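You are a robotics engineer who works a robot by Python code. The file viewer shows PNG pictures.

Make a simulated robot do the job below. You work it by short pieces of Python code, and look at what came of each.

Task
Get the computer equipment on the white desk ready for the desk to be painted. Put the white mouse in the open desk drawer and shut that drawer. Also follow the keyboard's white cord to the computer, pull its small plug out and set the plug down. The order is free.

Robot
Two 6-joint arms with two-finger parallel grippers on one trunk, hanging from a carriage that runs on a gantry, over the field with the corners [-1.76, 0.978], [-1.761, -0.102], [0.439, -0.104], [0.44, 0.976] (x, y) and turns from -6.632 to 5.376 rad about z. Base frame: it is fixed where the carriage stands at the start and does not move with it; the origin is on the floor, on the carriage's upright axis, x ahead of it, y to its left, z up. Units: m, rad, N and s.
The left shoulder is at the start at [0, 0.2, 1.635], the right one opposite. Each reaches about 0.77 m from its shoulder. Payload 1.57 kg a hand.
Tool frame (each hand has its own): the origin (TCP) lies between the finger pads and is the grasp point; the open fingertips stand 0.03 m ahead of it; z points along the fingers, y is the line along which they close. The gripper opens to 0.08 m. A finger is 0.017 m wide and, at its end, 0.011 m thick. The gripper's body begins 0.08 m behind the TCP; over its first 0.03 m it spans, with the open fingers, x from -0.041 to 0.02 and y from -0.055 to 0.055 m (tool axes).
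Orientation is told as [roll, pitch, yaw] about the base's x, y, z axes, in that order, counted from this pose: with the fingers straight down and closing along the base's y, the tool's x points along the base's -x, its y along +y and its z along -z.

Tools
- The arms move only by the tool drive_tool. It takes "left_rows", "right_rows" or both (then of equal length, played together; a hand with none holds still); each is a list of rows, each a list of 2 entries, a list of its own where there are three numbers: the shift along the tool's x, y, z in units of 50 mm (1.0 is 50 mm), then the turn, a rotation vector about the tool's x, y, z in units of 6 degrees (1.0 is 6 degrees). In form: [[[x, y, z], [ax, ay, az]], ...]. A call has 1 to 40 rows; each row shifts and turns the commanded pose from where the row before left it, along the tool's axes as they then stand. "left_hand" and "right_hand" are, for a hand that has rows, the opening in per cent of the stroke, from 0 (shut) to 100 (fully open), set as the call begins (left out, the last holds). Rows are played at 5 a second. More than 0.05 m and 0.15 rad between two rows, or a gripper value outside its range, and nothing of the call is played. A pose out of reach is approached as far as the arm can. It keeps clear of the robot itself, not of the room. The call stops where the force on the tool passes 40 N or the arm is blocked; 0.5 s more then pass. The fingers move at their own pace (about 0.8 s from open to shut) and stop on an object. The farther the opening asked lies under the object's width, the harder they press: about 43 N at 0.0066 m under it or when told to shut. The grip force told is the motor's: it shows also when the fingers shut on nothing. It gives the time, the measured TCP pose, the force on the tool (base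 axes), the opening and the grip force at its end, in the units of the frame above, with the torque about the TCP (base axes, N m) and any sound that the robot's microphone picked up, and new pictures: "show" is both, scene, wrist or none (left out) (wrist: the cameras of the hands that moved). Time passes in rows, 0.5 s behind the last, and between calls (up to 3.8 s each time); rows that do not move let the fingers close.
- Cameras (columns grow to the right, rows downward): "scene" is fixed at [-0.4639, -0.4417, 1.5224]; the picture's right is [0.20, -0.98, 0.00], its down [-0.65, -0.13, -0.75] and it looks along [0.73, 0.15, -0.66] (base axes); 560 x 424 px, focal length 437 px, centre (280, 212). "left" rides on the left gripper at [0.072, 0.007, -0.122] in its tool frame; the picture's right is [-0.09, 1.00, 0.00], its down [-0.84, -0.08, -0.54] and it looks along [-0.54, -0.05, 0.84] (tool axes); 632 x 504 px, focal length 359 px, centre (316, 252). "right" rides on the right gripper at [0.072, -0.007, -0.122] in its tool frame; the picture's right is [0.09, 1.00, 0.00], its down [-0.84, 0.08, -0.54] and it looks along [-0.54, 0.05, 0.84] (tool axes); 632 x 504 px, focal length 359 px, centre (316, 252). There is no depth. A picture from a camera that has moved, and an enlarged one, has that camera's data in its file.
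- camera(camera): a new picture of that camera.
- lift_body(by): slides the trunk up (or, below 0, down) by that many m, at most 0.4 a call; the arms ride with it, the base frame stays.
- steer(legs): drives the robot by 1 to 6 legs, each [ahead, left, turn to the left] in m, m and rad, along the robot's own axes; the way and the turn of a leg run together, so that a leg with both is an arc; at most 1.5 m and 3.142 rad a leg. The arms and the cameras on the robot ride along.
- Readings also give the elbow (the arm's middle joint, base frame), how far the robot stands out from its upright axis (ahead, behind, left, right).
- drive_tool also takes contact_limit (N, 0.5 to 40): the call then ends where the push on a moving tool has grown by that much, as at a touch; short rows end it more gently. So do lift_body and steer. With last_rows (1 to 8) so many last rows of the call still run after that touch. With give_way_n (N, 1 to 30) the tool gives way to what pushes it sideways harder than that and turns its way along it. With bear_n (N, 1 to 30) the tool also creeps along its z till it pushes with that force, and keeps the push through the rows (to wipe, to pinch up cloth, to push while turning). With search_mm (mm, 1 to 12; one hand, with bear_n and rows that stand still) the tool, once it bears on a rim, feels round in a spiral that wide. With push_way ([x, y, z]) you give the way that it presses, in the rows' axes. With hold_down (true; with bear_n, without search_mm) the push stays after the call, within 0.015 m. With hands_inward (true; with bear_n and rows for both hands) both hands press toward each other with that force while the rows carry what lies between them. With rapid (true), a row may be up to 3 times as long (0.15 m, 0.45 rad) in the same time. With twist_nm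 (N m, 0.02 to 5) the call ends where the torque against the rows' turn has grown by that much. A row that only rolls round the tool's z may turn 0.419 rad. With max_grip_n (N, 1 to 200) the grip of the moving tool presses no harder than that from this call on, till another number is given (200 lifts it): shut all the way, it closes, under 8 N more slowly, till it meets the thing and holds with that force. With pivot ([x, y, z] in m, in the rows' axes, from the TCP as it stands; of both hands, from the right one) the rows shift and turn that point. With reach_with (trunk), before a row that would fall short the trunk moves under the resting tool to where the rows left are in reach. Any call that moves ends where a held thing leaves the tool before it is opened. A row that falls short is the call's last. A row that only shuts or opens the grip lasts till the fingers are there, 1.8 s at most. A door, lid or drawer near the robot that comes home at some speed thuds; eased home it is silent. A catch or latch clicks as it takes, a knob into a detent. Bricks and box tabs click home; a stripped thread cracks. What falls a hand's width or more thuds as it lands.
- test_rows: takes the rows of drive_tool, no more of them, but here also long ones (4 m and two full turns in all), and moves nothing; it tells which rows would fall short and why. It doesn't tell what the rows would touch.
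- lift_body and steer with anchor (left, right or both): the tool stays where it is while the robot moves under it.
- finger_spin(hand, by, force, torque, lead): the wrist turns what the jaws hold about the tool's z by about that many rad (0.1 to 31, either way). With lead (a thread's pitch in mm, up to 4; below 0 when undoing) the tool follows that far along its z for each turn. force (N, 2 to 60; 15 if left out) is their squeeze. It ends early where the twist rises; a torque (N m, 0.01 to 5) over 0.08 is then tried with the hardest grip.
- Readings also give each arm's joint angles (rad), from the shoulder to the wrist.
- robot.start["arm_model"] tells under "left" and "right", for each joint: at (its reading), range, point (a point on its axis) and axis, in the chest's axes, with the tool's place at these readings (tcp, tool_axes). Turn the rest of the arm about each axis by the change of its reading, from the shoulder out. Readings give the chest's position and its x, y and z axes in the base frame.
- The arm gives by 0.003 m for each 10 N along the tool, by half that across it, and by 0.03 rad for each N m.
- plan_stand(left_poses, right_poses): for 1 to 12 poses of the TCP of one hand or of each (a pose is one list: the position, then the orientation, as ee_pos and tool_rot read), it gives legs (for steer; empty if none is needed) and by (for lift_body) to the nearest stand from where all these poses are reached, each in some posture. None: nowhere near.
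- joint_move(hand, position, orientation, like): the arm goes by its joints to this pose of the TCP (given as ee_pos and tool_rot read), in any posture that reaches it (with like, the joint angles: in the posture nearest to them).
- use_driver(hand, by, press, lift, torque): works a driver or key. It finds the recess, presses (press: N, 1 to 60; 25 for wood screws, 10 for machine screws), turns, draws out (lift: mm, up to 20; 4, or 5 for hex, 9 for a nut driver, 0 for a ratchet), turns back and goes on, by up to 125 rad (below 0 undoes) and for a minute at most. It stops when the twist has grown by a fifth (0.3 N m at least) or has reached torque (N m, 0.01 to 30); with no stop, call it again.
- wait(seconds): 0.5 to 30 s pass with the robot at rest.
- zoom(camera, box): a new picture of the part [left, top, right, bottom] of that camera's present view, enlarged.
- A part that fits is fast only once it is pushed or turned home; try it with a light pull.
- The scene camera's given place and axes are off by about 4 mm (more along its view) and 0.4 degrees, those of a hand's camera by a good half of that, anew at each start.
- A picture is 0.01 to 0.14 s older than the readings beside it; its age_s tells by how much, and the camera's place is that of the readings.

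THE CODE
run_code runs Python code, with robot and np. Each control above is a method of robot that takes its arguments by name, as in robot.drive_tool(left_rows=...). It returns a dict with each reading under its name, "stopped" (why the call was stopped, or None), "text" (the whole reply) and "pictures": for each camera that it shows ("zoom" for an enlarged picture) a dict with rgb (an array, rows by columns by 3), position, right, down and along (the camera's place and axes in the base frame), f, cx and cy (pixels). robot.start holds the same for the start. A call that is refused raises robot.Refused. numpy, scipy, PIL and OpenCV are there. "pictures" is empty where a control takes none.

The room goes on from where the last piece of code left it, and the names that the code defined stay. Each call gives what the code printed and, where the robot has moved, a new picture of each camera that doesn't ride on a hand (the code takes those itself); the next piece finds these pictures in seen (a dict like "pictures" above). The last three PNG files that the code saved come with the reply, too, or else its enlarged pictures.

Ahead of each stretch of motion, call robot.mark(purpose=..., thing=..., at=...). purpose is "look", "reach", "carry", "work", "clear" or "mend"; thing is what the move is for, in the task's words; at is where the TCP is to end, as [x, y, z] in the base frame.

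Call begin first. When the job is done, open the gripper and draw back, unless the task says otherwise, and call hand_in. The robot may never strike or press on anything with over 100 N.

Request:
begin()

```text
The code runs in /workdir/runs/start0.
time_s: 0.0
left_ee_pos: [0.2737, -0.0071, 0.9917]
left_tool_rot: [-0.001, -0.002, 0.001]
left_wrist_force: [-0.7, -0.2, 0.9]
left_torque: [0.0, -0.01, -0.01]
left_grip_width: 0.0801
left_grasp_force: 0.2
left_joint angles: [-0.648, 0.557, 0.0, 0.295, 0.0, -0.85, 0.648]
left_elbow: [0.15, 0.0878, 1.3973]
right_ee_pos: [0.3012, -0.3456, 0.9897]
right_tool_rot: [0.001, -0.002, 0.002]
right_wrist_force: [0.6, 0.7, -0.1]
right_torque: [-0.01, 0.02, 0.02]
right_grip_width: 0.0797
right_grasp_force: 0.0
right_joint angles: [0.447, 0.45, 0.0, 0.51, 0.0, -0.96, -0.447]
right_elbow: [0.1467, -0.2694, 1.3768]
trunk travel left (down, up): [-0.635, 0.001]
robot x, y, heading: [-0.0001, 0.0034, 0.003]
stands out: [0.351, 0.094, 0.288, 0.4]
chest position: [-0.0003, -0.0001, 1.635]
chest axes: [[1.0, 0.0, 0.0], [0.0, 1.0, 0.0], [0.0, 0.0, 1.0]]
at 0 s; pictures: scene
```

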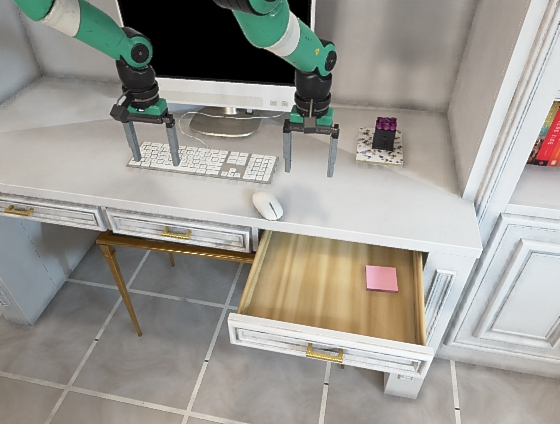

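```python
from PIL import Image
import json
print(robot.start.keys())
print(robot.start['text'])
print(robot.start['arm_model'])
def save(p,name,scale=1):
    im=Image.fromarray(np.asarray(p['rgb']).astype(np.uint8))
    if scale!=1: im=im.resize((int(im.width*scale),int(im.height*scale)),Image.LANCZOS)
    im.save(name)
P={}
for c in ['scene','left','right']:
    r=robot.camera(camera=c)
    p=r['pictures'][c]; P[c]=p
    print(c,{k:v for k,v in p.items() if k!='rgb'})
    save(p,c+'0.png',2)
```

```text
dict_keys(['stopped', 'text', 'time_s', 'left_ee_pos', 'left_tool_rot', 'left_wrist_force', 'left_torque', 'left_grip_width', 'left_grasp_force', 'left_joint angles', 'left_elbow', 'right_ee_pos', 'right_tool_rot', 'right_wrist_force', 'right_torque', 'right_grip_width', 'right_grasp_force', 'right_joint angles', 'right_elbow', 'trunk travel left (down, up)', 'robot x, y, heading', 'stands out', 'chest position', 'chest axes', 'pictures', 'arm_model'])
time_s: 0.0
left_ee_pos: [0.2737, -0.0071, 0.9917]
left_tool_rot: [-0.001, -0.002, 0.001]
left_wrist_force: [-0.7, -0.2, 0.9]
left_torque: [0.0, -0.01, -0.01]
left_grip_width: 0.0801
left_grasp_force: 0.2
left_joint angles: [-0.648, 0.557, 0.0, 0.295, 0.0, -0.85, 0.648]
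left_elbow: [0.15, 0.0878, 1.3973]
right_ee_pos: [0.3012, -0.3456, 0.9897]
right_tool_rot: [0.001, -0.002, 0.002]
right_wrist_force: [0.6, 0.7, -0.1]
right_torque: [-0.01, 0.02, 0.02]
right_grip_width: 0.0797
right_grasp_force: 0.0
right_joint angles: [0.447, 0.45, 0.0, 0.51, 0.0, -0.96, -0.447]
right_elbow: [0.1467, -0.2694, 1.3768]
trunk travel left (down, up): [-0.635, 0.001]
robot x, y, heading: [-0.0001, 0.0034, 0.003]
stands out: [0.351, 0.094, 0.288, 0.4]
chest position: [-0.0003, -0.0001, 1.635]
chest axes: [[1.0, 0.0, 0.0], [0.0, 1.0, 0.0], [0.0, 0.0, 1.0]]
{'left': {'at': [-0.64752, 0.55728, 0.0, 0.29426, 0.0, -0.8498, 0.64752], 'range': [[-1.8675, 1.8675], [-1.15192, 2.16421], [0.0, 0.0], [0.03491, 2.56563], [-2.86234, 2.86234], [-0.95993, 2.00713], [-3.00197, 3.00197]], 'point': [[0.0, 0.1996, 0.0952], [0.0, 0.1996, 0.0], [0.0383, 0.1706, -0.0771], [0.1504, 0.0858, -0.2394], [0.178, 0.065, -0.3141], [0.2739, -0.0076, -0.4194], [0.274, -0.0077, -0.4894]], 'axis': [[0.0, 0.0, 1.0], [-0.6032, -0.7976, 0.0], [0.0, 0.0, 0.0], [-0.6032, -0.7976, 0.0], [-0.6001, 0.4538, 0.6588], [-0.6033, -0.7976, 0.0], [-0.0014, 0.001, 1.0]], 'slides': [False, False, False, False, False, False, False], 'tcp': [0.2742, -0.0078, -0.6444], 'tool_axes': [[-1.0, 0.0, -0.0014], [0.0, 1.0, -0.001], [0.0014, -0.001, -1.0]]}, 'right': {'at': [0.4475, 0.44995, 0.0, 0.50999, -0.00017, -0.95993, -0.4475], 'range': [[-1.8675, 1.8675], [-1.15192, 2.16421], [0.0, 0.0], [0.03491, 2.56563], [-2.86234, 2.86234], [-0.95993, 2.00713], [-3.00197, 3.00197]], 'point': [[0.0, -0.1996, 0.0952], [0.0, -0.1996, 0.0], [0.0356, -0.2167, -0.0818], [0.1459, -0.2696, -0.2582], [0.1842, -0.288, -0.3287], [0.3022, -0.3446, -0.4204], [0.3022, -0.3446, -0.4904]], 'axis': [[0.0, 0.0, -1.0], [-0.4327, -0.9015, 0.0], [0.0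, 0.0, 0.0], [-0.4327, -0.9015, 0.0], [0.7385, -0.3545, -0.5736], [-0.4327, -0.9016, 0.0001], [0.0, -0.0001, -1.0]], 'slides': [False, False, False, False, False, False, False], 'tcp': [0.3022, -0.3447, -0.6454], 'tool_axes': [[-1.0, -0.0001, 0.0], [-0.0001, 1.0, -0.0001], [0.0, -0.0001, -1.0]]}}
scene {'position': array([-0.4639, -0.4417,  1.5224]), 'right': array([ 0.1976, -0.9803,  0.    ]), 'down': array([-0.6494, -0.1309, -0.7491]), 'along': array([ 0.7343,  0.148 , -0.6624]), 'f': 437.0, 'cx': 280.0, 'cy': 212.0, 'age_s': 0.029}
left {'position': array([ 2.0240e-01, -1.0000e-03,  1.1123e+00]), 'right': array([ 0.0924,  0.9957, -0.002 ]), 'down': array([ 0.8365, -0.0766,  0.5426]), 'along': array([ 0.5401, -0.0518, -0.8401]), 'f': 358.7, 'cx': 316.0, 'cy': 252.0, 'age_s': 0.048}
right {'position': array([ 0.2309, -0.3512,  1.1109]), 'right': array([-9.270e-02,  9.956e-01,  2.000e-04]), 'down': array([0.8364, 0.0778, 0.5426]), 'along': array([ 0.5403,  0.0505, -0.84  ]), 'f': 358.7, 'cx': 316.0, 'cy': 252.0, 'age_s': 0.03}
at 0 s; pictures: scene0.png, left0.png, right0.png
```

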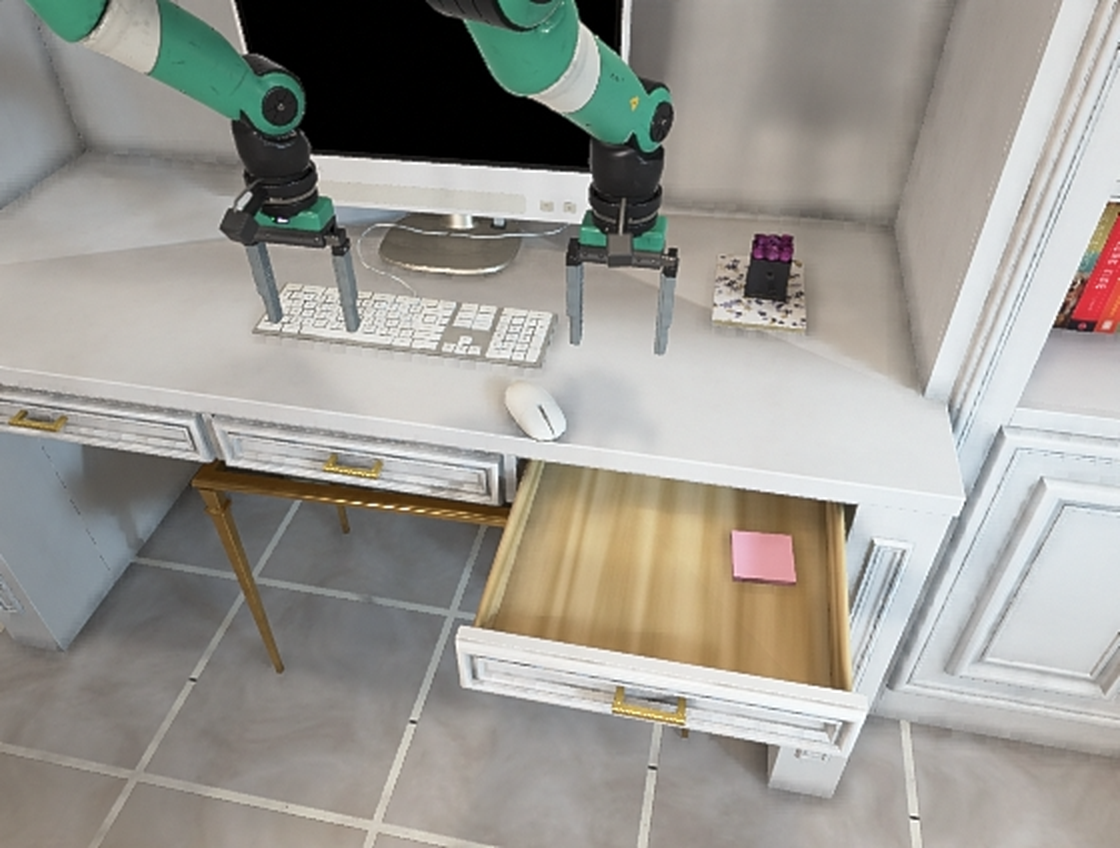

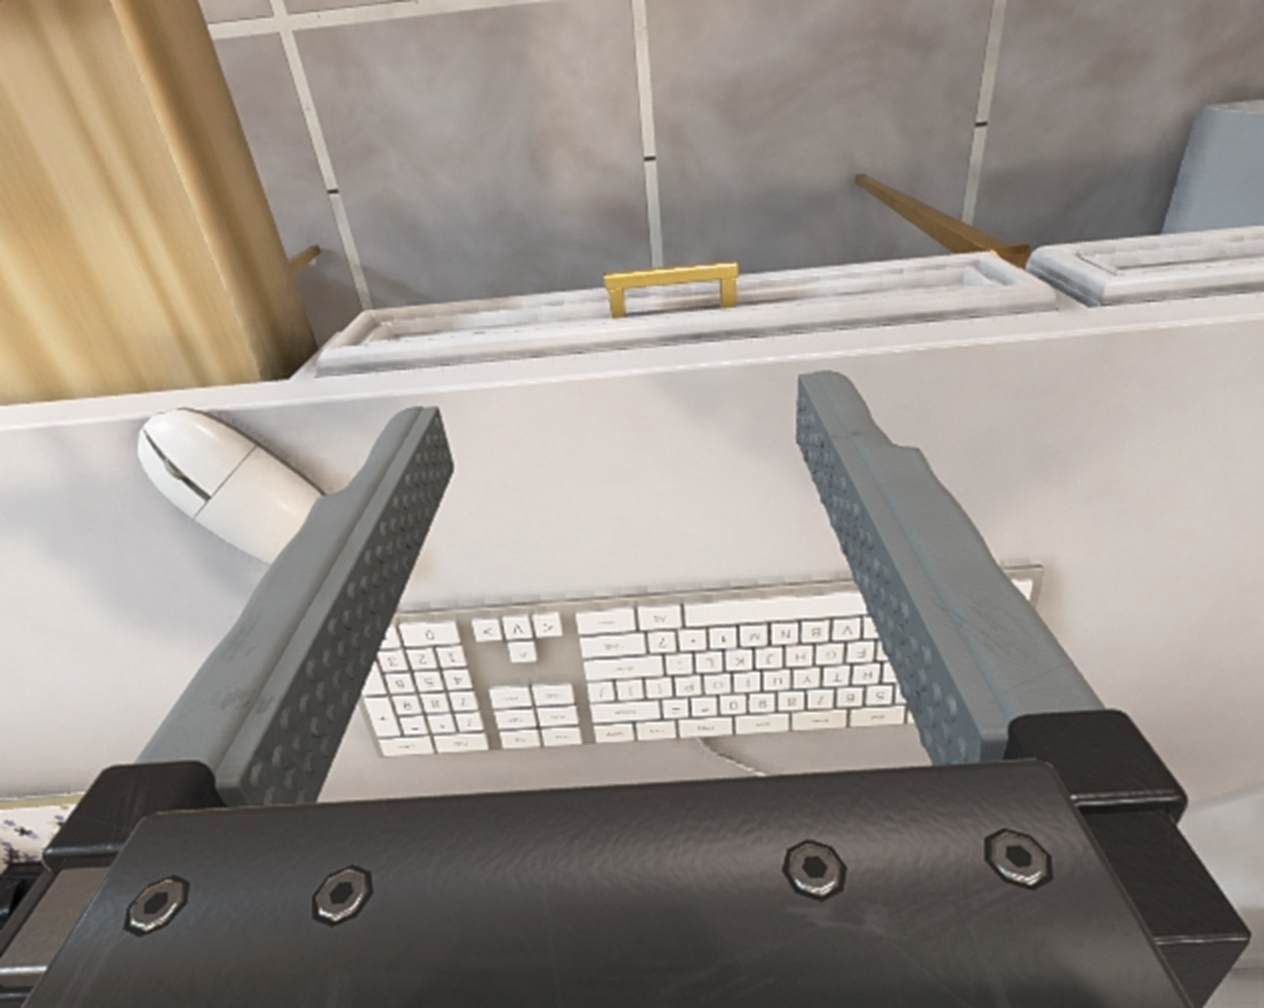

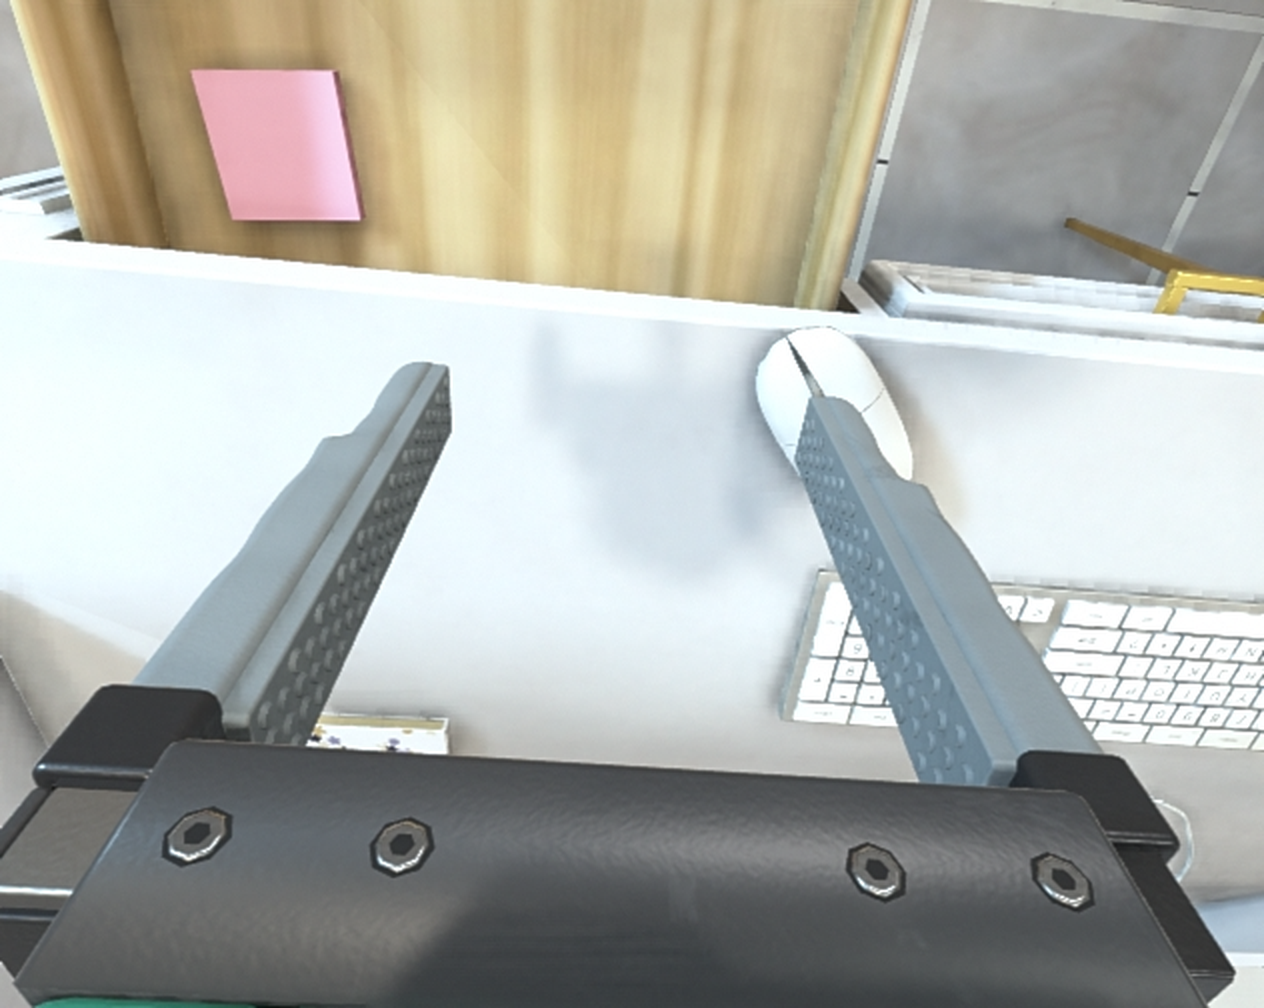

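```python
def zm(cam,box,name):
    r=robot.zoom(camera=cam,box=box); p=r['pictures']['zoom']; print(name,p['rgb'].shape,{k:v for k,v in p.items() if k in('f','cx','cy')}); save(p,name); return p
Z1=zm('scene',[165,75,345,165],'z1.png')
Z2=zm('scene',[235,75,325,145],'z2.png')
Z3=zm('scene',[225,170,315,240],'z3.png')
```

```text
z1.png (424, 560, 3) {'f': 1359.7, 'cx': 357.8, 'cy': 498.2}
z2.png (424, 560, 3) {'f': 2647.2, 'cx': 280.0, 'cy': 829.8}
z3.png (424, 560, 3) {'f': 2647.2, 'cx': 340.6, 'cy': 254.4}
at 0 s; pictures: z1.png, z2.png, z3.png
```

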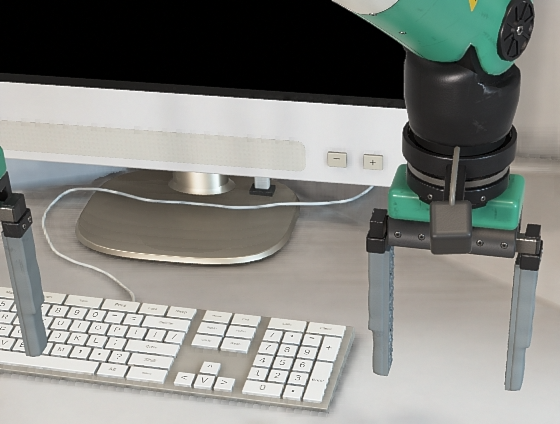

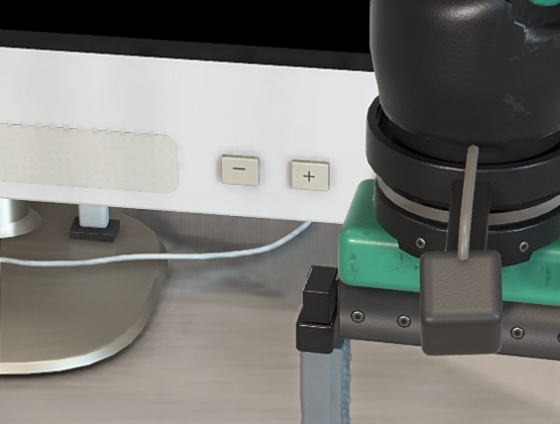

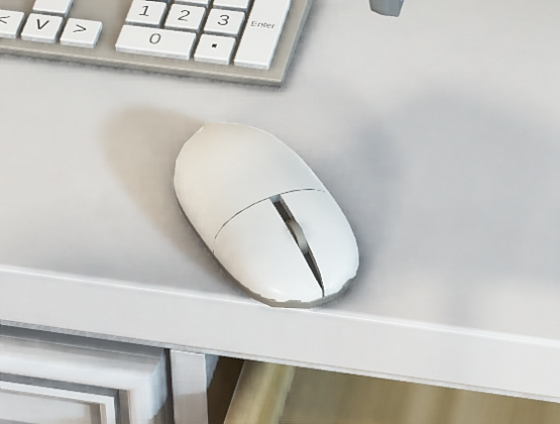

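```python
def ray(p,u,v):
    d=np.array(p['along'])+np.array(p['right'])*(u-p['cx'])/p['f']+np.array(p['down'])*(v-p['cy'])/p['f']
    return np.array(p['position']),d/np.linalg.norm(d)
def tri(*obs):
    A=np.zeros((3,3));b=np.zeros(3);R=[]
    for p,u,v in obs:
        o,d=ray(p,u,v);M=np.eye(3)-np.outer(d,d);A+=M;b+=M@o;R.append((o,M))
    x=np.linalg.solve(A,b)
    return x.round(4),[round(float(np.linalg.norm(M@(x-o))),4) for o,M in R]
def onz(p,u,v,z):
    o,d=ray(p,u,v);return (o+d*(z-o[2])/d[2]).round(4)
def onx(p,u,v,x):
    o,d=ray(p,u,v);return (o+d*(x-o[0])/d[0]).round(4)
def ony(p,u,v,y):
    o,d=ray(p,u,v);return (o+d*(y-o[1])/d[1]).round(4)
def proj(p,X):
    d=np.array(X)-np.array(p['position']);z=d@p['along']
    return np.array([p['cx']+p['f']*(d@p['right'])/z,p['cy']+p['f']*(d@p['down'])/z])
S,L,R=P['scene'],P['left'],P['right']
print('kb FR',tri((Z3,282,83),(R,410,285.5)))
print('kb BR',tri((Z1,354,326),(R,391.5,359.5)))
print('kb FL',tri((S,126,165.5),(L,520.5,283)))
print('slot rear',tri((Z3,276,197),(L,105,249.5)))
print('slot front',tri((Z3,324,294),(L,72.5,214),(R,394,168.5)))
print('note corners',tri((S,366,265.5),(R,180.5,110)),tri((S,396.5,267.5),(R,116,109.5)),tri((S,398,290.5),(R,96,35)),tri((S,366.5,288),(R,167,35)))
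print('mid handle',tri((S,163,232),(L,369,133)),tri((S,190,235.5),(L,303,138)))
ZL=zm('left',[50,180,210,310],'z1.png')
ZR=zm('right',[350,145,490,260],'z2.png')
ZD=zm('scene',[215,215,455,395],'z3.png')
```

```text
kb FR (array([ 0.4833, -0.2193,  0.7722]), [0.0047, 0.0047])
kb BR (array([ 0.5839, -0.2241,  0.7972]), [0.0042, 0.0042])
kb FL (array([0.5011, 0.2266, 0.7559]), [0.0009, 0.0009])
slot rear (array([ 0.3843, -0.2437,  0.7884]), [0.0025, 0.0025])
slot front (array([ 0.3447, -0.269 ,  0.7746]), [0.0049, 0.0041, 0.0044])
note corners (array([ 0.3392, -0.5102,  0.6476]), [0.0025, 0.0025]) (array([ 0.3462, -0.5889,  0.6485]), [0.0031, 0.0031]) (array([ 0.2678, -0.5928,  0.6512]), [0.0025, 0.0025]) (array([ 0.2604, -0.515 ,  0.6514]), [0.0025, 0.0025])
mid handle (array([0.3202, 0.0478, 0.6825]), [0.0025, 0.0025]) (array([ 0.3193, -0.0304,  0.684 ]), [0.0033, 0.0033])
z1.png (504, 632, 3) {'f': 1390.5, 'cx': 1037.1, 'cy': 279.1}
z2.png (504, 632, 3) {'f': 1571.8, 'cx': -139.8, 'cy': 468.9}
z3.png (424, 560, 3) {'f': 1019.8, 'cx': 151.7, 'cy': -5.0}
at 0 s; pictures: z1.png, z2.png, z3.png
```

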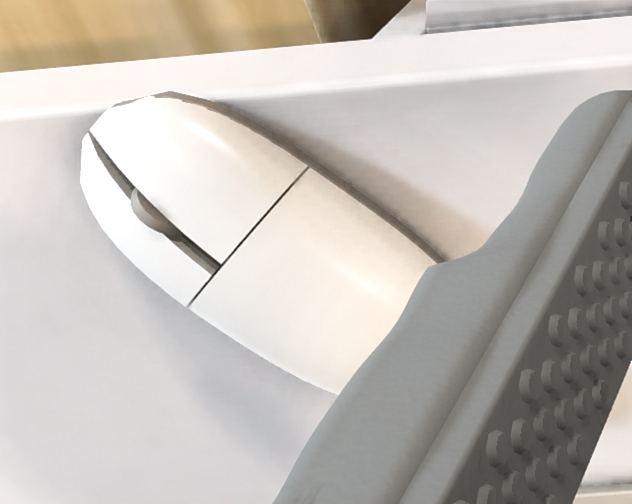

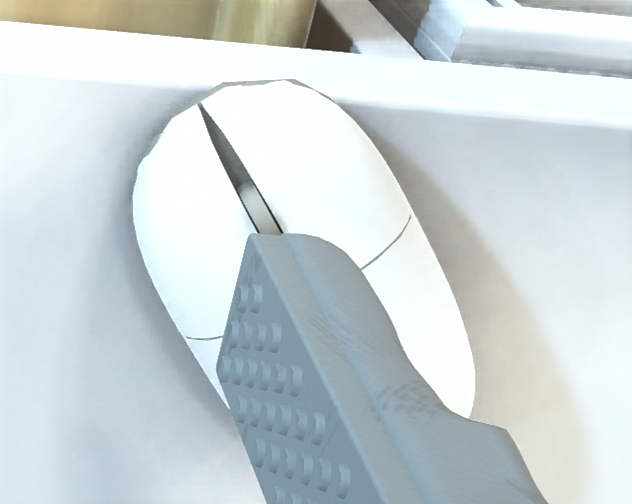

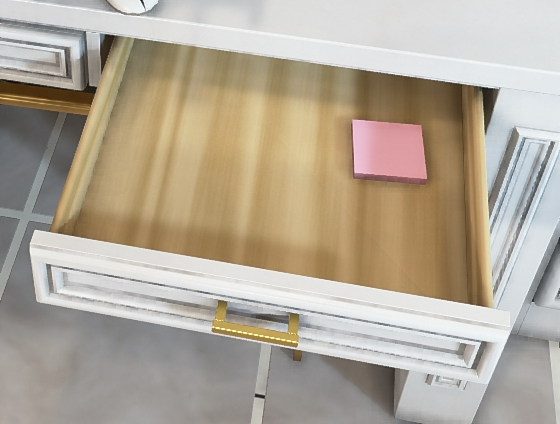

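```python
print('slot front',tri((ZL,89,131),(ZR,199,103)))
print('seam left',tri((ZL,308,166),(ZR,411,214)))
ZL2=zm('left',[170,280,330,400],'z1.png')
ZR2=zm('right',[470,270,630,390],'z2.png')
ZS2=zm('scene',[195,135,285,195],'z3.png')
```

```text
slot front (array([ 0.3435, -0.2669,  0.782 ]), [0.0017, 0.0017])
seam left (array([ 0.3622, -0.214 ,  0.7812]), [0.0009, 0.0009])
z1.png (504, 632, 3) {'f': 1416.7, 'cx': 576.7, 'cy': -95.6}
z2.png (504, 632, 3) {'f': 1416.7, 'cx': -608.3, 'cy': -56.1}
z3.png (424, 560, 3) {'f': 2719.4, 'cx': 528.9, 'cy': 504.4}
at 0 s; pictures: z1.png, z2.png, z3.png
```

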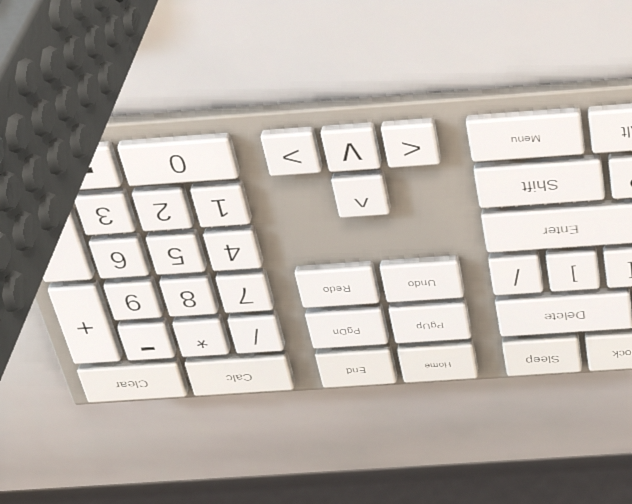

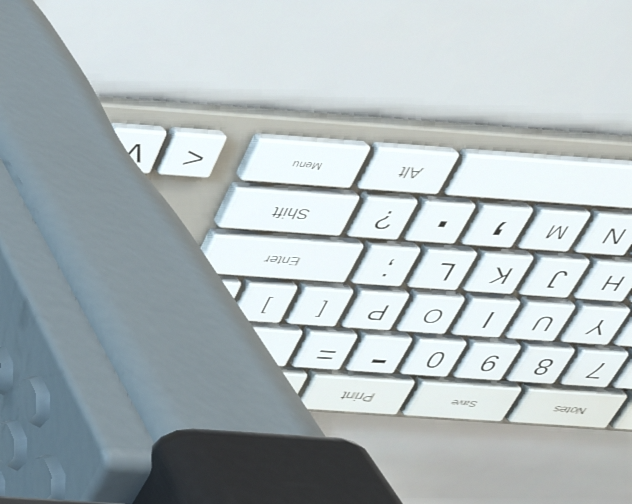

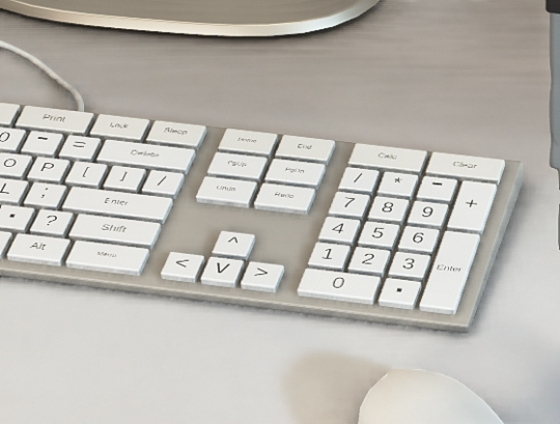

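```python
from scipy.spatial.transform import Rotation as Rot
from scipy.optimize import least_squares
corr={
'menu':[(ZL2,526,139),(ZR2,307,165),(ZS2,107,254)],
'shift':[(ZL2,539,184),(ZR2,291,212),(ZS2,114,228)],
'enter':[(ZL2,560,229),(ZR2,282,258),(ZS2,116,202)],
'left':[(ZL2,411,148),(ZR2,193,157),(ZS2,182,264)],
'slotf':[(ZL,89,131),(ZR,199,103),(Z3,324,294)],
}
for k,o in corr.items():
    X,e=tri(*o[:2]); print(k,X,e,'all',tri(*o),'scene err px', (proj(o[2][0],X)-o[2][1:])*437/o[2][0]['f'])
for z in (0.75,0.76):
    print(z,'edge L',onz(L,0,214,z),onz(L,632,159,z),'edge R',onz(R,0,127,z),onz(R,632,186,z),'edge S',onz(S,0,183,z),onz(S,482,249,z))
```

```text
menu [ 0.4968 -0.0448  0.7838] [0.001, 0.001] all (array([ 0.498 , -0.0459,  0.7797]), [0.003, 0.0032, 0.0052]) scene err px [-1.66779243 -2.48673295]
shift [ 0.5146 -0.0426  0.7853] [0.0009, 0.0009] all (array([ 0.5158, -0.0437,  0.7814]), [0.0029, 0.003, 0.0051]) scene err px [-1.64232882 -2.36790636]
enter [ 0.5332 -0.0379  0.7866] [0.0011, 0.0011] all (array([ 0.5343, -0.0389,  0.7828]), [0.0032, 0.0029, 0.0051]) scene err px [-1.56160577 -2.36512522]
left [ 0.4971 -0.0807  0.7838] [0.0011, 0.0011] all (array([ 0.4985, -0.0819,  0.7792]), [0.0032, 0.0033, 0.0053]) scene err px [-1.66297168 -2.69114853]
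slotf [ 0.3435 -0.2669  0.782 ] [0.0017, 0.0017] all (array([ 0.3443, -0.2695,  0.7751]), [0.004, 0.0041, 0.0048]) scene err px [-1.91426344 -3.61115487]
0.75 edge L [ 0.3521 -0.3734  0.75  ] [0.3516 0.3107 0.75  ] edge R [ 0.3468 -0.6505  0.75  ] [ 3.479e-01 -4.000e-04  7.500e-01] edge S [0.3565 0.5477 0.75  ] [ 0.3562 -0.7782  0.75  ]
0.76 edge L [ 0.3479 -0.3631  0.76  ] [0.3475 0.3021 0.76  ] edge R [ 0.3436 -0.6422  0.76  ] [ 0.3447 -0.0102  0.76  ] edge S [0.3459 0.5349 0.76  ] [ 0.3456 -0.7739  0.76  ]
at 0 s; pictures: none, as the robot has not moved
```

```python
AM=robot.start['arm_model']
R0=np.diag([-1.,1,-1])
def rpy2R(r): return Rot.from_euler('xyz',r).as_matrix()@R0
def R2rpy(M): return Rot.from_matrix(M@R0).as_euler('xyz')
def fk(hand,q,pts=False):
    m=AM[hand];Rm=np.eye(3);t=np.zeros(3);J=[]
    for i in range(7):
        a=np.array(m['axis'][i]);p=np.array(m['point'][i]);J.append(Rm@p+t)
        if np.linalg.norm(a)<.5: continue
        Ri=Rot.from_rotvec(a/np.linalg.norm(a)*(q[i]-m['at'][i])).as_matrix()
        t=t+Rm@(p-Ri@p);Rm=Rm@Ri
    T=np.array(m['tool_axes']).T
    if pts: return Rm@np.array(m['tcp'])+t,Rm@T,J
    return Rm@np.array(m['tcp'])+t,Rm@T
IDX=[0,1,3,4,5,6]
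def ik(hand,pos,Rm,chest,head=0,q0=None):
    m=AM[hand];C=Rot.from_euler('z',head).as_matrix()
    p=C.T@(np.array(pos)-np.array(chest));Rt=C.T@Rm
    lo=np.array(m['range'])[IDX,0];hi=np.array(m['range'])[IDX,1]
    if q0 is None: q0=[0,0.3,0,0.9,0,-0.6,0]
    def f(x):
        q=np.zeros(7);q[IDX]=x;a,b=fk(hand,q)
        return np.r_[a-p,0.2*Rot.from_matrix(b@Rt.T).as_rotvec()]
    s=least_squares(f,np.clip(np.array(q0)[IDX],lo+1e-4,hi-1e-4),bounds=(lo,hi))
    q=np.zeros(7);q[IDX]=s.x
    return q,float(np.linalg.norm(s.fun))
np.set_printoptions(precision=4,suppress=True)
# mouse outline
for z in (0.775,0.78):
    o=np.array([onz(Z3,u,v,z) for u,v in [(205,125),(240,124),(280,143),(325,190),(352,232),(359,260),(345,290),(310,307),(270,305),(240,285),(212,250),(180,205),(174,175),(183,145)]])
    print(z,o[:,:2].tolist())
o=np.array([onz(ZR,u,v,0.777) for u,v in [(220,82),(295,80),(355,120),(411,214),(460,320),(475,390),(228,410),(185,335),(138,240),(137,170)]]);print(o[:,:2].tolist())
for z in (0.71,0.72,0.73):
    print(z,'drawer front top',onz(ZD,34,231,z),onz(ZD,510,312,z),onz(ZD,30,247,z),onz(ZD,509,330,z))
print('handle',onz(ZD,212,325,0.685),onz(ZD,298,340,0.685))
print('stand',onz(Z1,190,262,0.765),onz(Z1,75,230,0.765),onz(Z1,300,205,0.765),onz(Z1,200,190,0.775),'stick',onz(Z1,263,192,0.775))
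print('wall',onz(S,340,108,0.76),onz(S,447,113,0.76),onz(S,42,76,0.76),onz(S,462,197,0.76))
print('book',onz(S,356,162,0.76),onz(S,403,167,0.76),onz(S,402,130,0.775),onz(S,360,127,0.775))
for x in (0.7,0.73,0.76): print('monitor',x,onx(Z1,0,162,x),onx(Z1,390,186,x),onx(S,316,0,x),onx(S,116,0,x))
```

```text
0.775 [[0.4389, -0.1973], [0.4428, -0.2126], [0.433, -0.2333], [0.405, -0.2596], [0.3799, -0.2766], [0.3626, -0.2831], [0.3429, -0.281], [0.3297, -0.2687], [0.3276, -0.2521], [0.3372, -0.2371], [0.3566, -0.2203], [0.3826, -0.1997], [0.4019, -0.1922], [0.4231, -0.191]]
0.78 [[0.4329, -0.199], [0.4367, -0.2142], [0.427, -0.2346], [0.3992, -0.2608], [0.3742, -0.2777], [0.3571, -0.2841], [0.3375, -0.2821], [0.3243, -0.2699], [0.3223, -0.2534], [0.3319, -0.2384], [0.3511, -0.2218], [0.377, -0.2014], [0.3961, -0.1939], [0.4172, -0.1927]]
[[0.3383, -0.2623], [0.3364, -0.2461], [0.3441, -0.2307], [0.3648, -0.212], [0.3904, -0.1927], [0.4088, -0.1833], [0.42, -0.2423], [0.4004, -0.2572], [0.377, -0.273], [0.3601, -0.2765]]
0.71 drawer front top [ 0.0816 -0.2173  0.71  ] [ 0.0823 -0.6569  0.71  ] [ 0.0636 -0.2187  0.71  ] [ 0.0639 -0.6549  0.71  ]
0.72 drawer front top [ 0.0749 -0.2201  0.72  ] [ 0.0755 -0.6542  0.72  ] [ 0.0571 -0.2214  0.72  ] [ 0.0574 -0.6523  0.72  ]
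0.73 drawer front top [ 0.0682 -0.2228  0.73  ] [ 0.0688 -0.6516  0.73  ] [ 0.0506 -0.2242  0.73  ] [ 0.0509 -0.6497  0.73  ]
handle [ 0.032  -0.3976  0.685 ] [ 0.0326 -0.4755  0.685 ]
stand [ 0.7068 -0.0266  0.765 ] [0.7448 0.1142 0.765 ] [ 0.8455 -0.1122  0.765 ] [0.8388 0.0005 0.775 ] stick [ 0.8483 -0.0696  0.775 ]
wall [ 0.9786 -0.3715  0.76  ] [ 1.0169 -0.7465  0.76  ] [1.0081 0.8417 0.76  ] [ 0.5406 -0.748   0.76  ]
book [ 0.6505 -0.4516  0.76  ] [ 0.6522 -0.5908  0.76  ] [ 0.8413 -0.5865  0.775 ] [ 0.8333 -0.4504  0.775 ]
monitor 0.7 [0.7    0.1636 0.8635] [ 0.7    -0.2388  0.8797] [ 0.7    -0.2989  1.1958] [0.7    0.2498 1.1655]
monitor 0.73 [0.73   0.1792 0.8465] [ 0.73   -0.2335  0.8631] [ 0.73   -0.2952  1.1874] [0.73   0.2676 1.1563]
monitor 0.76 [0.76   0.1948 0.8295] [ 0.76   -0.2283  0.8466] [ 0.76   -0.2915  1.179 ] [0.76   0.2855 1.1472]
at 0 s; pictures: none, as the robot has not moved
```

```python
d2r=np.radians
def ori(tilt,yaw,roll=0): return rpy2R([d2r(roll),-d2r(tilt),d2r(yaw)])
for h in (1.42,1.38,1.34,1.30):
  for th in (0,10,20):
    out=[]
    for nm,p,Rm in [('above',[0.36,-0.25,0.88],ori(th,38)),('grasp',[0.385,-0.235,0.795],ori(th,38)),('over',[0.24,-0.37,0.85],ori(th,0)),('place',[0.22,-0.37,0.68],ori(th,0)),('push0',[0.0,-0.437,0.70],ori(th,0)),('push1',[0.30,-0.437,0.70],ori(th,0))]:
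        q,e=ik('right',p,Rm,[0,0,h]); out.append(f"{nm}:{e:.3f}/{q[5]:.2f}/{q[3]:.2f}")
    print(h,th,*out)
```

```text
1.42 0 above:0.048/-0.96/0.03 grasp:0.011/-0.87/0.25 over:0.080/-0.96/1.37 place:0.039/-0.53/0.25 push0:0.006/-0.57/0.25 push1:0.072/-0.59/0.25
1.42 10 above:0.074/-0.96/1.27 grasp:0.000/-0.86/0.43 over:0.057/-0.96/1.48 place:0.031/-0.41/0.25 push0:0.010/-0.61/0.25 push1:0.062/-0.49/0.25
1.42 20 above:0.058/-0.96/1.36 grasp:0.000/-0.86/0.64 over:0.036/-0.96/1.54 place:0.030/-0.35/0.25 push0:0.020/-0.70/0.25 push1:0.058/-0.41/0.25
1.38 0 above:0.117/-0.96/1.43 grasp:0.008/-0.88/0.03 over:0.101/-0.96/1.61 place:0.007/-0.65/0.25 push0:0.005/-0.96/0.88 push1:0.044/-0.69/0.25
1.38 10 above:0.097/-0.96/1.52 grasp:0.024/-0.96/0.38 over:0.077/-0.96/1.68 place:0.000/-0.62/0.46 push0:0.006/-0.96/0.80 push1:0.032/-0.58/0.25
1.38 20 above:0.078/-0.96/1.57 grasp:0.021/-0.96/0.91 over:0.055/-0.96/1.72 place:0.000/-0.56/0.53 push0:0.006/-0.96/0.57 push1:0.026/-0.49/0.25
1.34 0 above:0.137/-0.96/1.66 grasp:0.030/-0.96/0.03 over:0.120/-0.96/1.81 place:0.012/-0.96/0.73 push0:0.037/-0.96/1.15 push1:0.018/-0.82/0.25
1.34 10 above:0.116/-0.96/1.72 grasp:0.043/-0.94/0.03 over:0.095/-0.96/1.86 place:0.001/-0.96/1.01 push0:0.039/-0.96/1.09 push1:0.004/-0.70/0.25
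1.34 20 above:0.097/-0.96/1.75 grasp:0.049/-0.96/1.20 over:0.072/-0.96/1.89 place:0.000/-0.85/1.04 push0:0.035/-0.86/0.03 push1:0.000/-0.72/0.49
1.3 0 above:0.156/-0.96/1.84 grasp:0.060/-0.96/0.03 over:0.137/-0.96/1.98 place:0.048/-0.96/1.03 push0:0.061/-0.96/1.43 push1:0.005/-0.96/0.26
1.3 10 above:0.135/-0.96/1.88 grasp:0.091/-0.96/1.35 over:0.112/-0.96/2.02 place:0.029/-0.96/1.25 push0:0.064/-0.96/1.41 push1:0.017/-0.96/0.57
1.3 20 above:0.115/-0.96/1.90 grasp:0.072/-0.96/1.44 over:0.089/-0.96/2.04 place:0.011/-0.96/1.32 push0:0.072/-0.96/1.33 push1:0.009/-0.96/0.93
at 0 s; pictures: none, as the robot has not moved
```

```python
from scipy.spatial.transform import Slerp
from scipy.interpolate import PchipInterpolator
ST=dict(robot.start)
def upd(r):
    global ST
    for k,v in r.items():
        if k not in('pictures',): ST[k]=v
    return r
def pose(h): return np.array(ST[h+'_ee_pos'],float),rpy2R(ST[h+'_tool_rot'])
def chest(): return np.array(ST['chest position'],float)
def head(): a=np.array(ST['chest axes'])[0]; return float(np.arctan2(a[1],a[0]))
def show(r,h='right'):
    print('stopped',r.get('stopped'),'t',r.get('time_s'))
    for k in (h+'_ee_pos',h+'_tool_rot',h+'_wrist_force',h+'_torque',h+'_grip_width',h+'_grasp_force',h+'_joint angles','chest position','robot x, y, heading'):
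        print(' ',k,r.get(k))
    for k in r:
        if k not in robot.start: print('  *',k,r[k])
def samples(start,wps,step=0.035,astep=0.11,n=None,ease=True):
    ps=[np.array(start[0],float)]+[np.array(w[0],float) for w in wps];Rs=[start[1]]+[w[1] for w in wps]
    seg=[max(np.linalg.norm(ps[i+1]-ps[i])/step,Rot.from_matrix(Rs[i].T@Rs[i+1]).magnitude()/astep,1e-3) for i in range(len(wps))]
    s=np.r_[0,np.cumsum(seg)]
    if n is None: n=max(2,int(np.ceil(s[-1]*(1.25 if ease else 1))))
    t=np.arange(1,n+1)/n
    if ease:
        a=0.2;vm=1/(1-a)
        t=np.where(t<a,vm*t*t/(2*a),np.where(t>1-a,1-vm*(1-t)**2/(2*a),vm*(t-a/2)))
    u=np.clip(t*s[-1],0,s[-1])
    PP=PchipInterpolator(s,np.array(ps))(u);RR=Slerp(s,Rot.from_matrix(Rs))(u).as_matrix()
    return list(zip(PP,RR))
def torows(start,sm):
    rows=[];p,Rm=start
    for p2,R2 in sm:
        rows.append([(Rm.T@(p2-p)/0.05).tolist(),(Rot.from_matrix(Rm.T@R2).as_rotvec()/d2r(6)).tolist()]);p,Rm=p2,R2
    return rows
def mk(h,wps,**k):
    st=pose(h);return torows(st,samples(st,wps,**k))
def chk(h,sm,ch=None,hd=None,q=None,pr=True):
    ch=chest() if ch is None else ch;hd=head() if hd is None else hd;q=ST[h+'_joint angles'] if q is None else q
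    out=[]
    for p,Rm in sm:
        q,e=ik(h,p,Rm,ch,hd,q);out.append((q,e))
        if pr: print(np.round(p,3),q.round(2),round(e,4))
    return out
ZERO=[[0,0,0],[0,0,0]]
wp=[([0.380,-0.238,1.0],ori(15,38))]
chk('right',samples(pose('right'),wp))
print(robot.test_rows(right_rows=mk('right',wp))['text'])
```

```text
[ 0.304 -0.341  0.99 ] [ 0.44  0.44  0.    0.53  0.01 -0.96 -0.48] 0.0005
[ 0.313 -0.329  0.991] [ 0.41  0.42  0.    0.56  0.04 -0.96 -0.54] 0.0007
[ 0.324 -0.314  0.993] [ 0.38  0.4   0.    0.61  0.07 -0.96 -0.61] 0.0001
[ 0.335 -0.299  0.994] [ 0.34  0.4   0.    0.62  0.1  -0.94 -0.69] 0.0
[ 0.346 -0.284  0.996] [ 0.31  0.41  0.    0.61  0.14 -0.92 -0.77] 0.0
[ 0.357 -0.269  0.997] [ 0.28  0.42  0.    0.58  0.18 -0.89 -0.85] 0.0
[ 0.368 -0.254  0.998] [ 0.25  0.45  0.    0.53  0.23 -0.85 -0.95] 0.0
[ 0.377 -0.242  1.   ] [ 0.23  0.48  0.    0.46  0.27 -0.8  -1.04] 0.0
[ 0.38  -0.238  1.   ] [ 0.22  0.5   0.    0.42  0.29 -0.78 -1.07] 0.0
every row is in reach
at 0 s; pictures: scene
```

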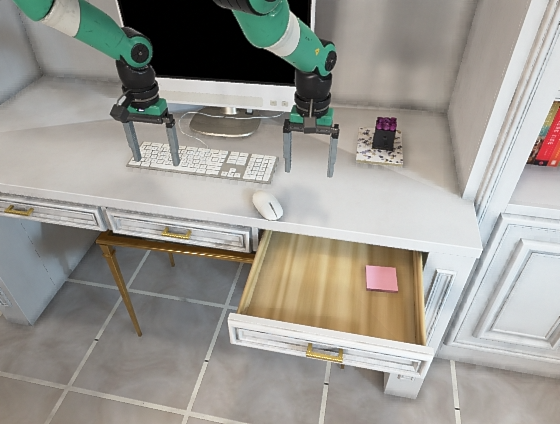

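```python
robot.mark(purpose='reach',thing='white mouse',at=[0.382,-0.236,0.797])
r=upd(robot.drive_tool(right_rows=mk('right',[([0.380,-0.237,1.0],ori(15,38))]),right_hand=100));show(r)
r=upd(robot.lift_body(by=-0.135));show(r)
def cam(c,name=None,scale=2):
    p=robot.camera(camera=c)['pictures'][c]
    if name: save(p,name,scale)
    return p
R1=cam('right','z1.png');S1=cam('scene');L1=cam('left')
ZM=zm('scene',[270,40,380,125],'z2.png')
```

```text
stopped None t 2.3
  right_ee_pos [0.3809, -0.2364, 0.9993]
  right_tool_rot [-0.001, -0.257, 0.658]
  right_wrist_force [0.0, 0.3, 0.7]
  right_torque [0.01, 0.05, -0.01]
  right_grip_width 0.0797
  right_grasp_force 0.0
  right_joint angles [0.213, 0.529, 0.0, 0.361, 0.293, -0.744, -1.073]
  chest position [-0.0003, -0.0001, 1.635]
  robot x, y, heading [-0.0001, 0.0034, 0.003]
  * right joints allow a turn about the tool's z of [4.014, -1.92]
stopped None t 4.4
  right_ee_pos [0.3805, -0.2383, 0.8655]
  right_tool_rot [0.004, -0.259, 0.658]
  right_wrist_force [0.0, -0.9, 0.2]
  right_torque [-0.03, 0.04, -0.02]
  right_grip_width 0.0797
  right_grasp_force 0.1
  right_joint angles [0.216, 0.525, 0.0, 0.375, 0.291, -0.756, -1.073]
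  chest position [0.0001, 0.0005, 1.5011]
  robot x, y, heading [-0.0001, 0.0034, 0.003]
z2.png (424, 560, 3) {'f': 2180.1, 'cx': 55.5, 'cy': 858.0}
at 4 s; pictures: scene, z1.png, z2.png
```

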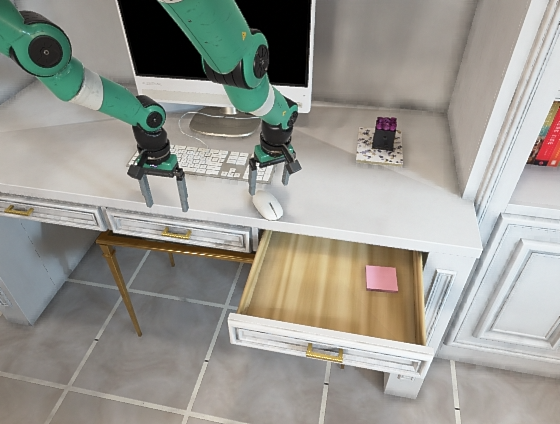

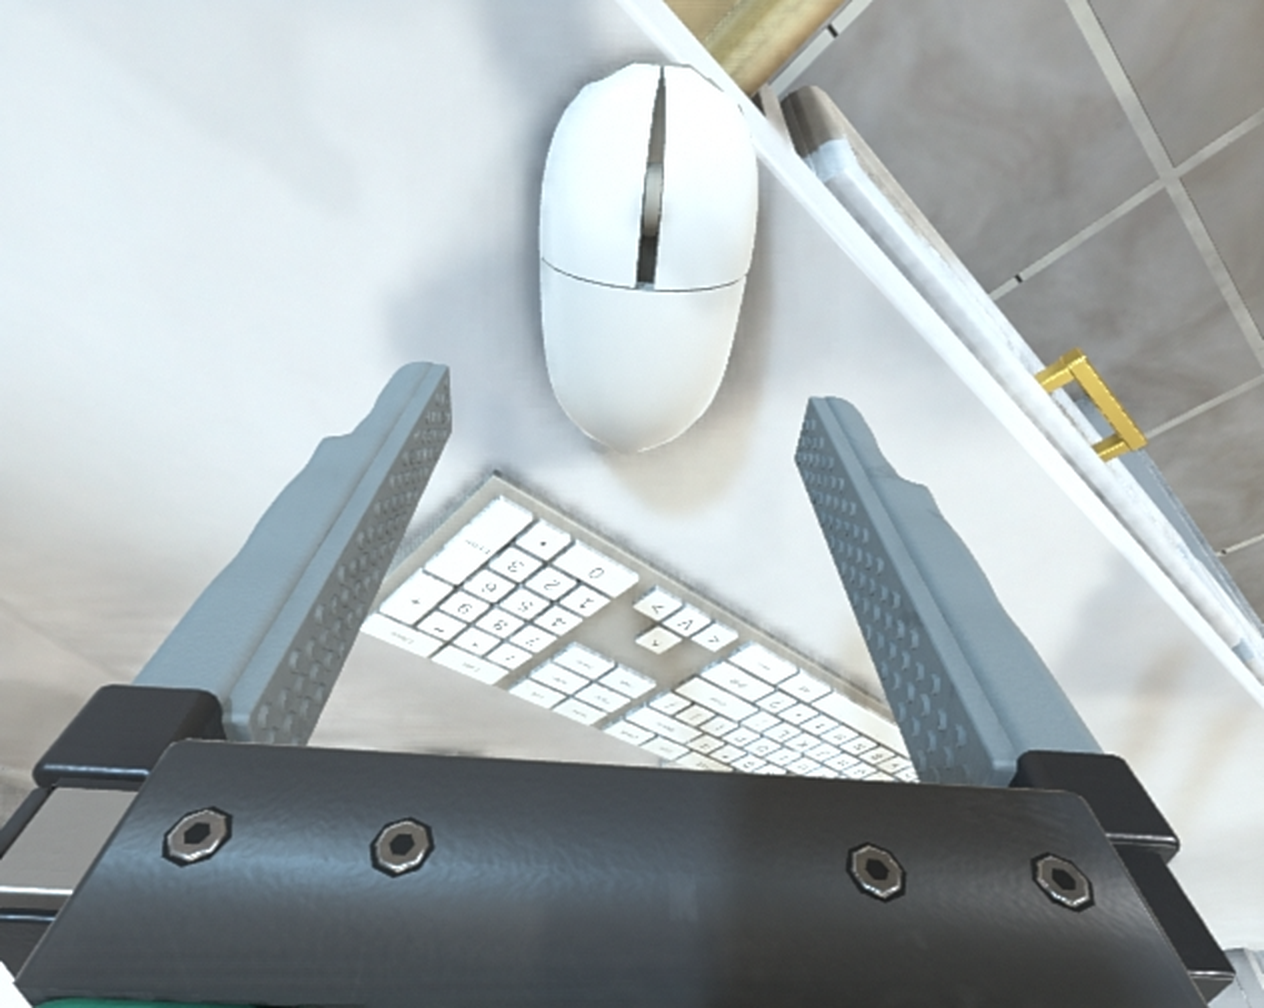

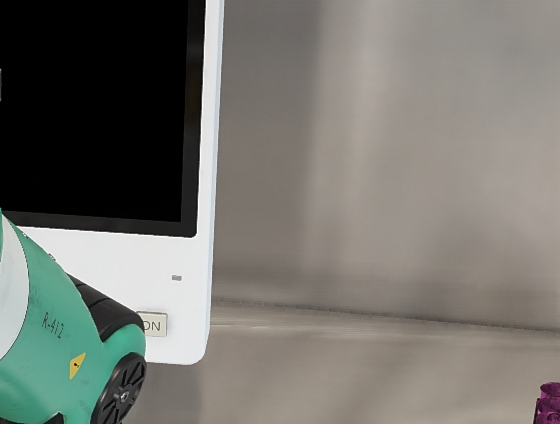

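```python
print('slot rear',tri((R1,323,142),(ZL,217,268)),'front',tri((R1,331,33),(ZL,89,131),(ZR,199,103)))
print('kb FR',tri((R1,248,236),(R,410,285.5)), 'menu',tri((R1,382.5,332),(ZL2,526,139),(ZR2,307,165)),'0',tri((R1,298,286.5),(ZL2,178,163)))
p,Rm=pose('right');a=np.array([np.cos(.658),np.sin(.658),0]);b=np.array([-a[1],a[0],0])
for z in (0.775,0.785):
  for u,v in [(662,64),(640,452),(541,258),(748,275),(541,200),(757,200),(545,350),(733,350)]:
    X=onz(R1,u/2,v/2,z);print(z,(u,v),X,round((X-p)@a,4),round((X-p)@b,4))
save(L1,'z1.png',2)
for z in (0.755,0.765,0.775): print(z,onz(R1,307,0,z),onz(R1,632,352,z))
```

```text
slot rear (array([ 0.3787, -0.2382,  0.7986]), [0.0017, 0.0017]) front (array([ 0.3431, -0.2668,  0.7822]), [0.0007, 0.002, 0.0014])
kb FR (array([ 0.4921, -0.211 ,  0.7639]), [0.0, 0.0]) menu (array([ 0.4968, -0.0446,  0.782 ]), [0.0024, 0.0022, 0.0007]) 0 (array([ 0.4972, -0.1545,  0.7825]), [0.0016, 0.0016])
0.775 (662, 64) [ 0.3435 -0.2656  0.775 ] -0.046 0.001
0.775 (640, 452) [ 0.4371 -0.1846  0.775 ] 0.0776 0.0079
0.775 (541, 258) [ 0.4016 -0.2564  0.775 ] 0.0056 -0.0272
0.775 (748, 275) [ 0.3649 -0.21    0.775 ] 0.005 0.0319
0.775 (541, 200) [ 0.3884 -0.2665  0.775 ] -0.011 -0.0271
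0.775 (757, 200) [ 0.3491 -0.2249  0.775 ] -0.0166 0.0298
0.775 (545, 350) [ 0.4257 -0.2364  0.775 ] 0.0369 -0.0261
0.775 (733, 350) [ 0.3849 -0.1937  0.775 ] 0.0308 0.0326
0.785 (662, 64) [ 0.3415 -0.2676  0.785 ] -0.0488 0.0007
0.785 (640, 452) [ 0.4301 -0.191   0.785 ] 0.0682 0.0071
0.785 (541, 258) [ 0.3965 -0.2589  0.785 ] 0.0001 -0.0261
0.785 (748, 275) [ 0.3618 -0.215   0.785 ] -0.0005 0.0299
0.785 (541, 200) [ 0.384  -0.2685  0.785 ] -0.0157 -0.026
0.785 (757, 200) [ 0.3468 -0.2291  0.785 ] -0.021 0.0279
0.785 (545, 350) [ 0.4193 -0.24    0.785 ] 0.0297 -0.0251
0.785 (733, 350) [ 0.3807 -0.1996  0.785 ] 0.0238 0.0305
0.755 [ 0.3456 -0.2796  0.755 ] [0.3436 0.2341 0.755 ]
0.765 [ 0.3437 -0.2808  0.765 ] [0.3418 0.2082 0.765 ]
0.775 [ 0.3418 -0.282   0.775 ] [0.34   0.1823 0.775 ]
at 4 s; pictures: z1.png
```

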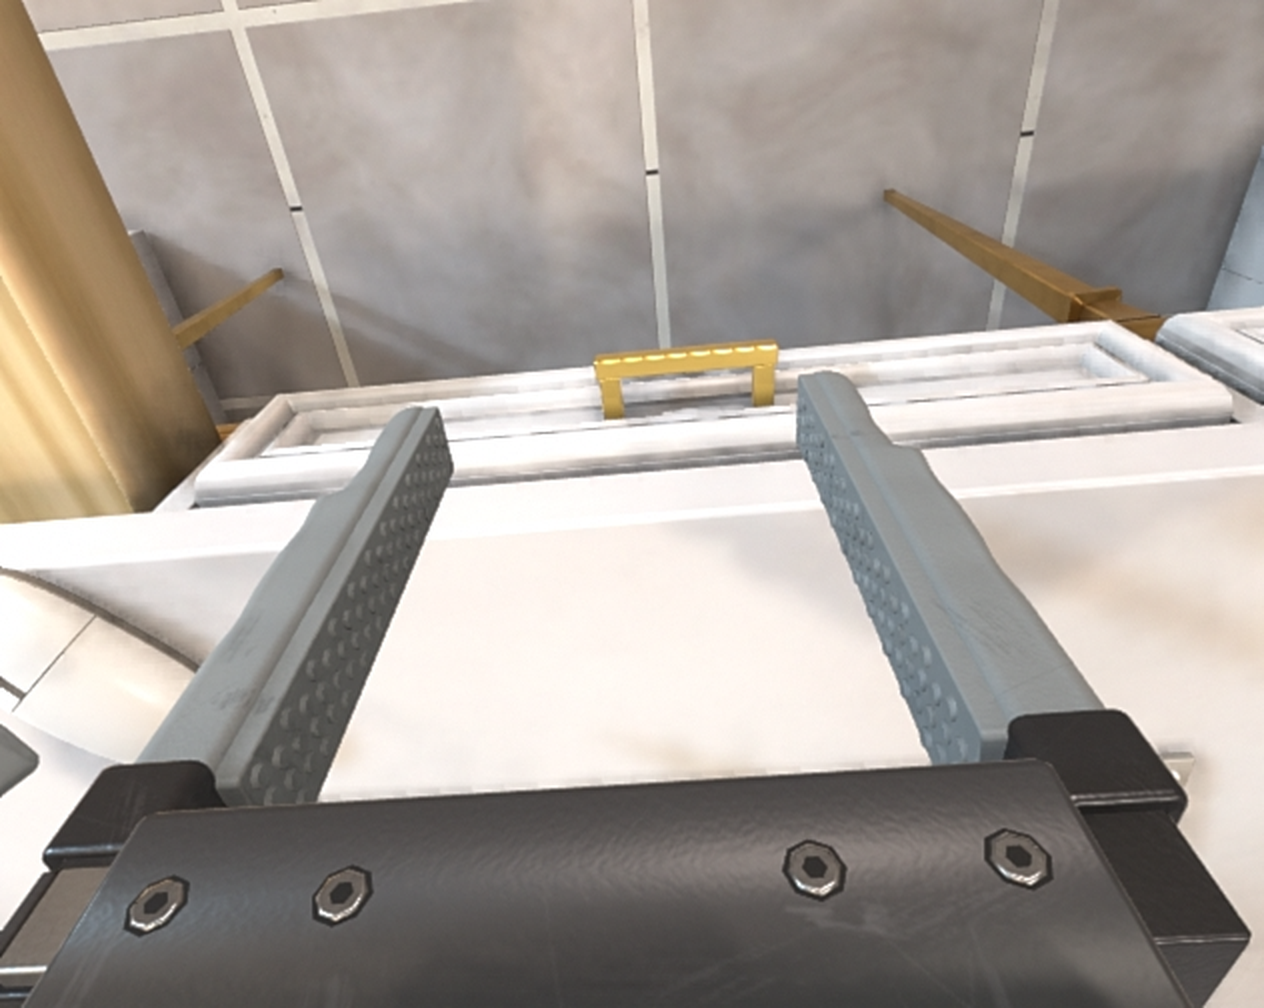

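```python
r=upd(robot.lift_body(by=-0.068,contact_limit=8));show(r)
if not r['stopped']:
    r=upd(robot.drive_tool(right_rows=[ZERO],right_hand=0,max_grip_n=20));show(r)
R2=cam('right','z1.png',1.5)
```

```text
stopped the force on the tool changed by as much as was asked; the commanded pose is now the measured one t 8.9
  right_ee_pos [0.3806, -0.2375, 0.8015]
  right_tool_rot [0.0, -0.258, 0.657]
  right_wrist_force [-0.6, -0.8, -0.3]
  right_torque [0.02, -0.01, 0.06]
  right_grip_width 0.0797
  right_grasp_force 0.0
  right_joint angles [0.215, 0.525, 0.0, 0.368, 0.29, -0.747, -1.07]
  chest position [0.0013, 0.0001, 1.4369]
  robot x, y, heading [0.0, 0.0034, 0.003]
at 9 s; pictures: scene, z1.png
```

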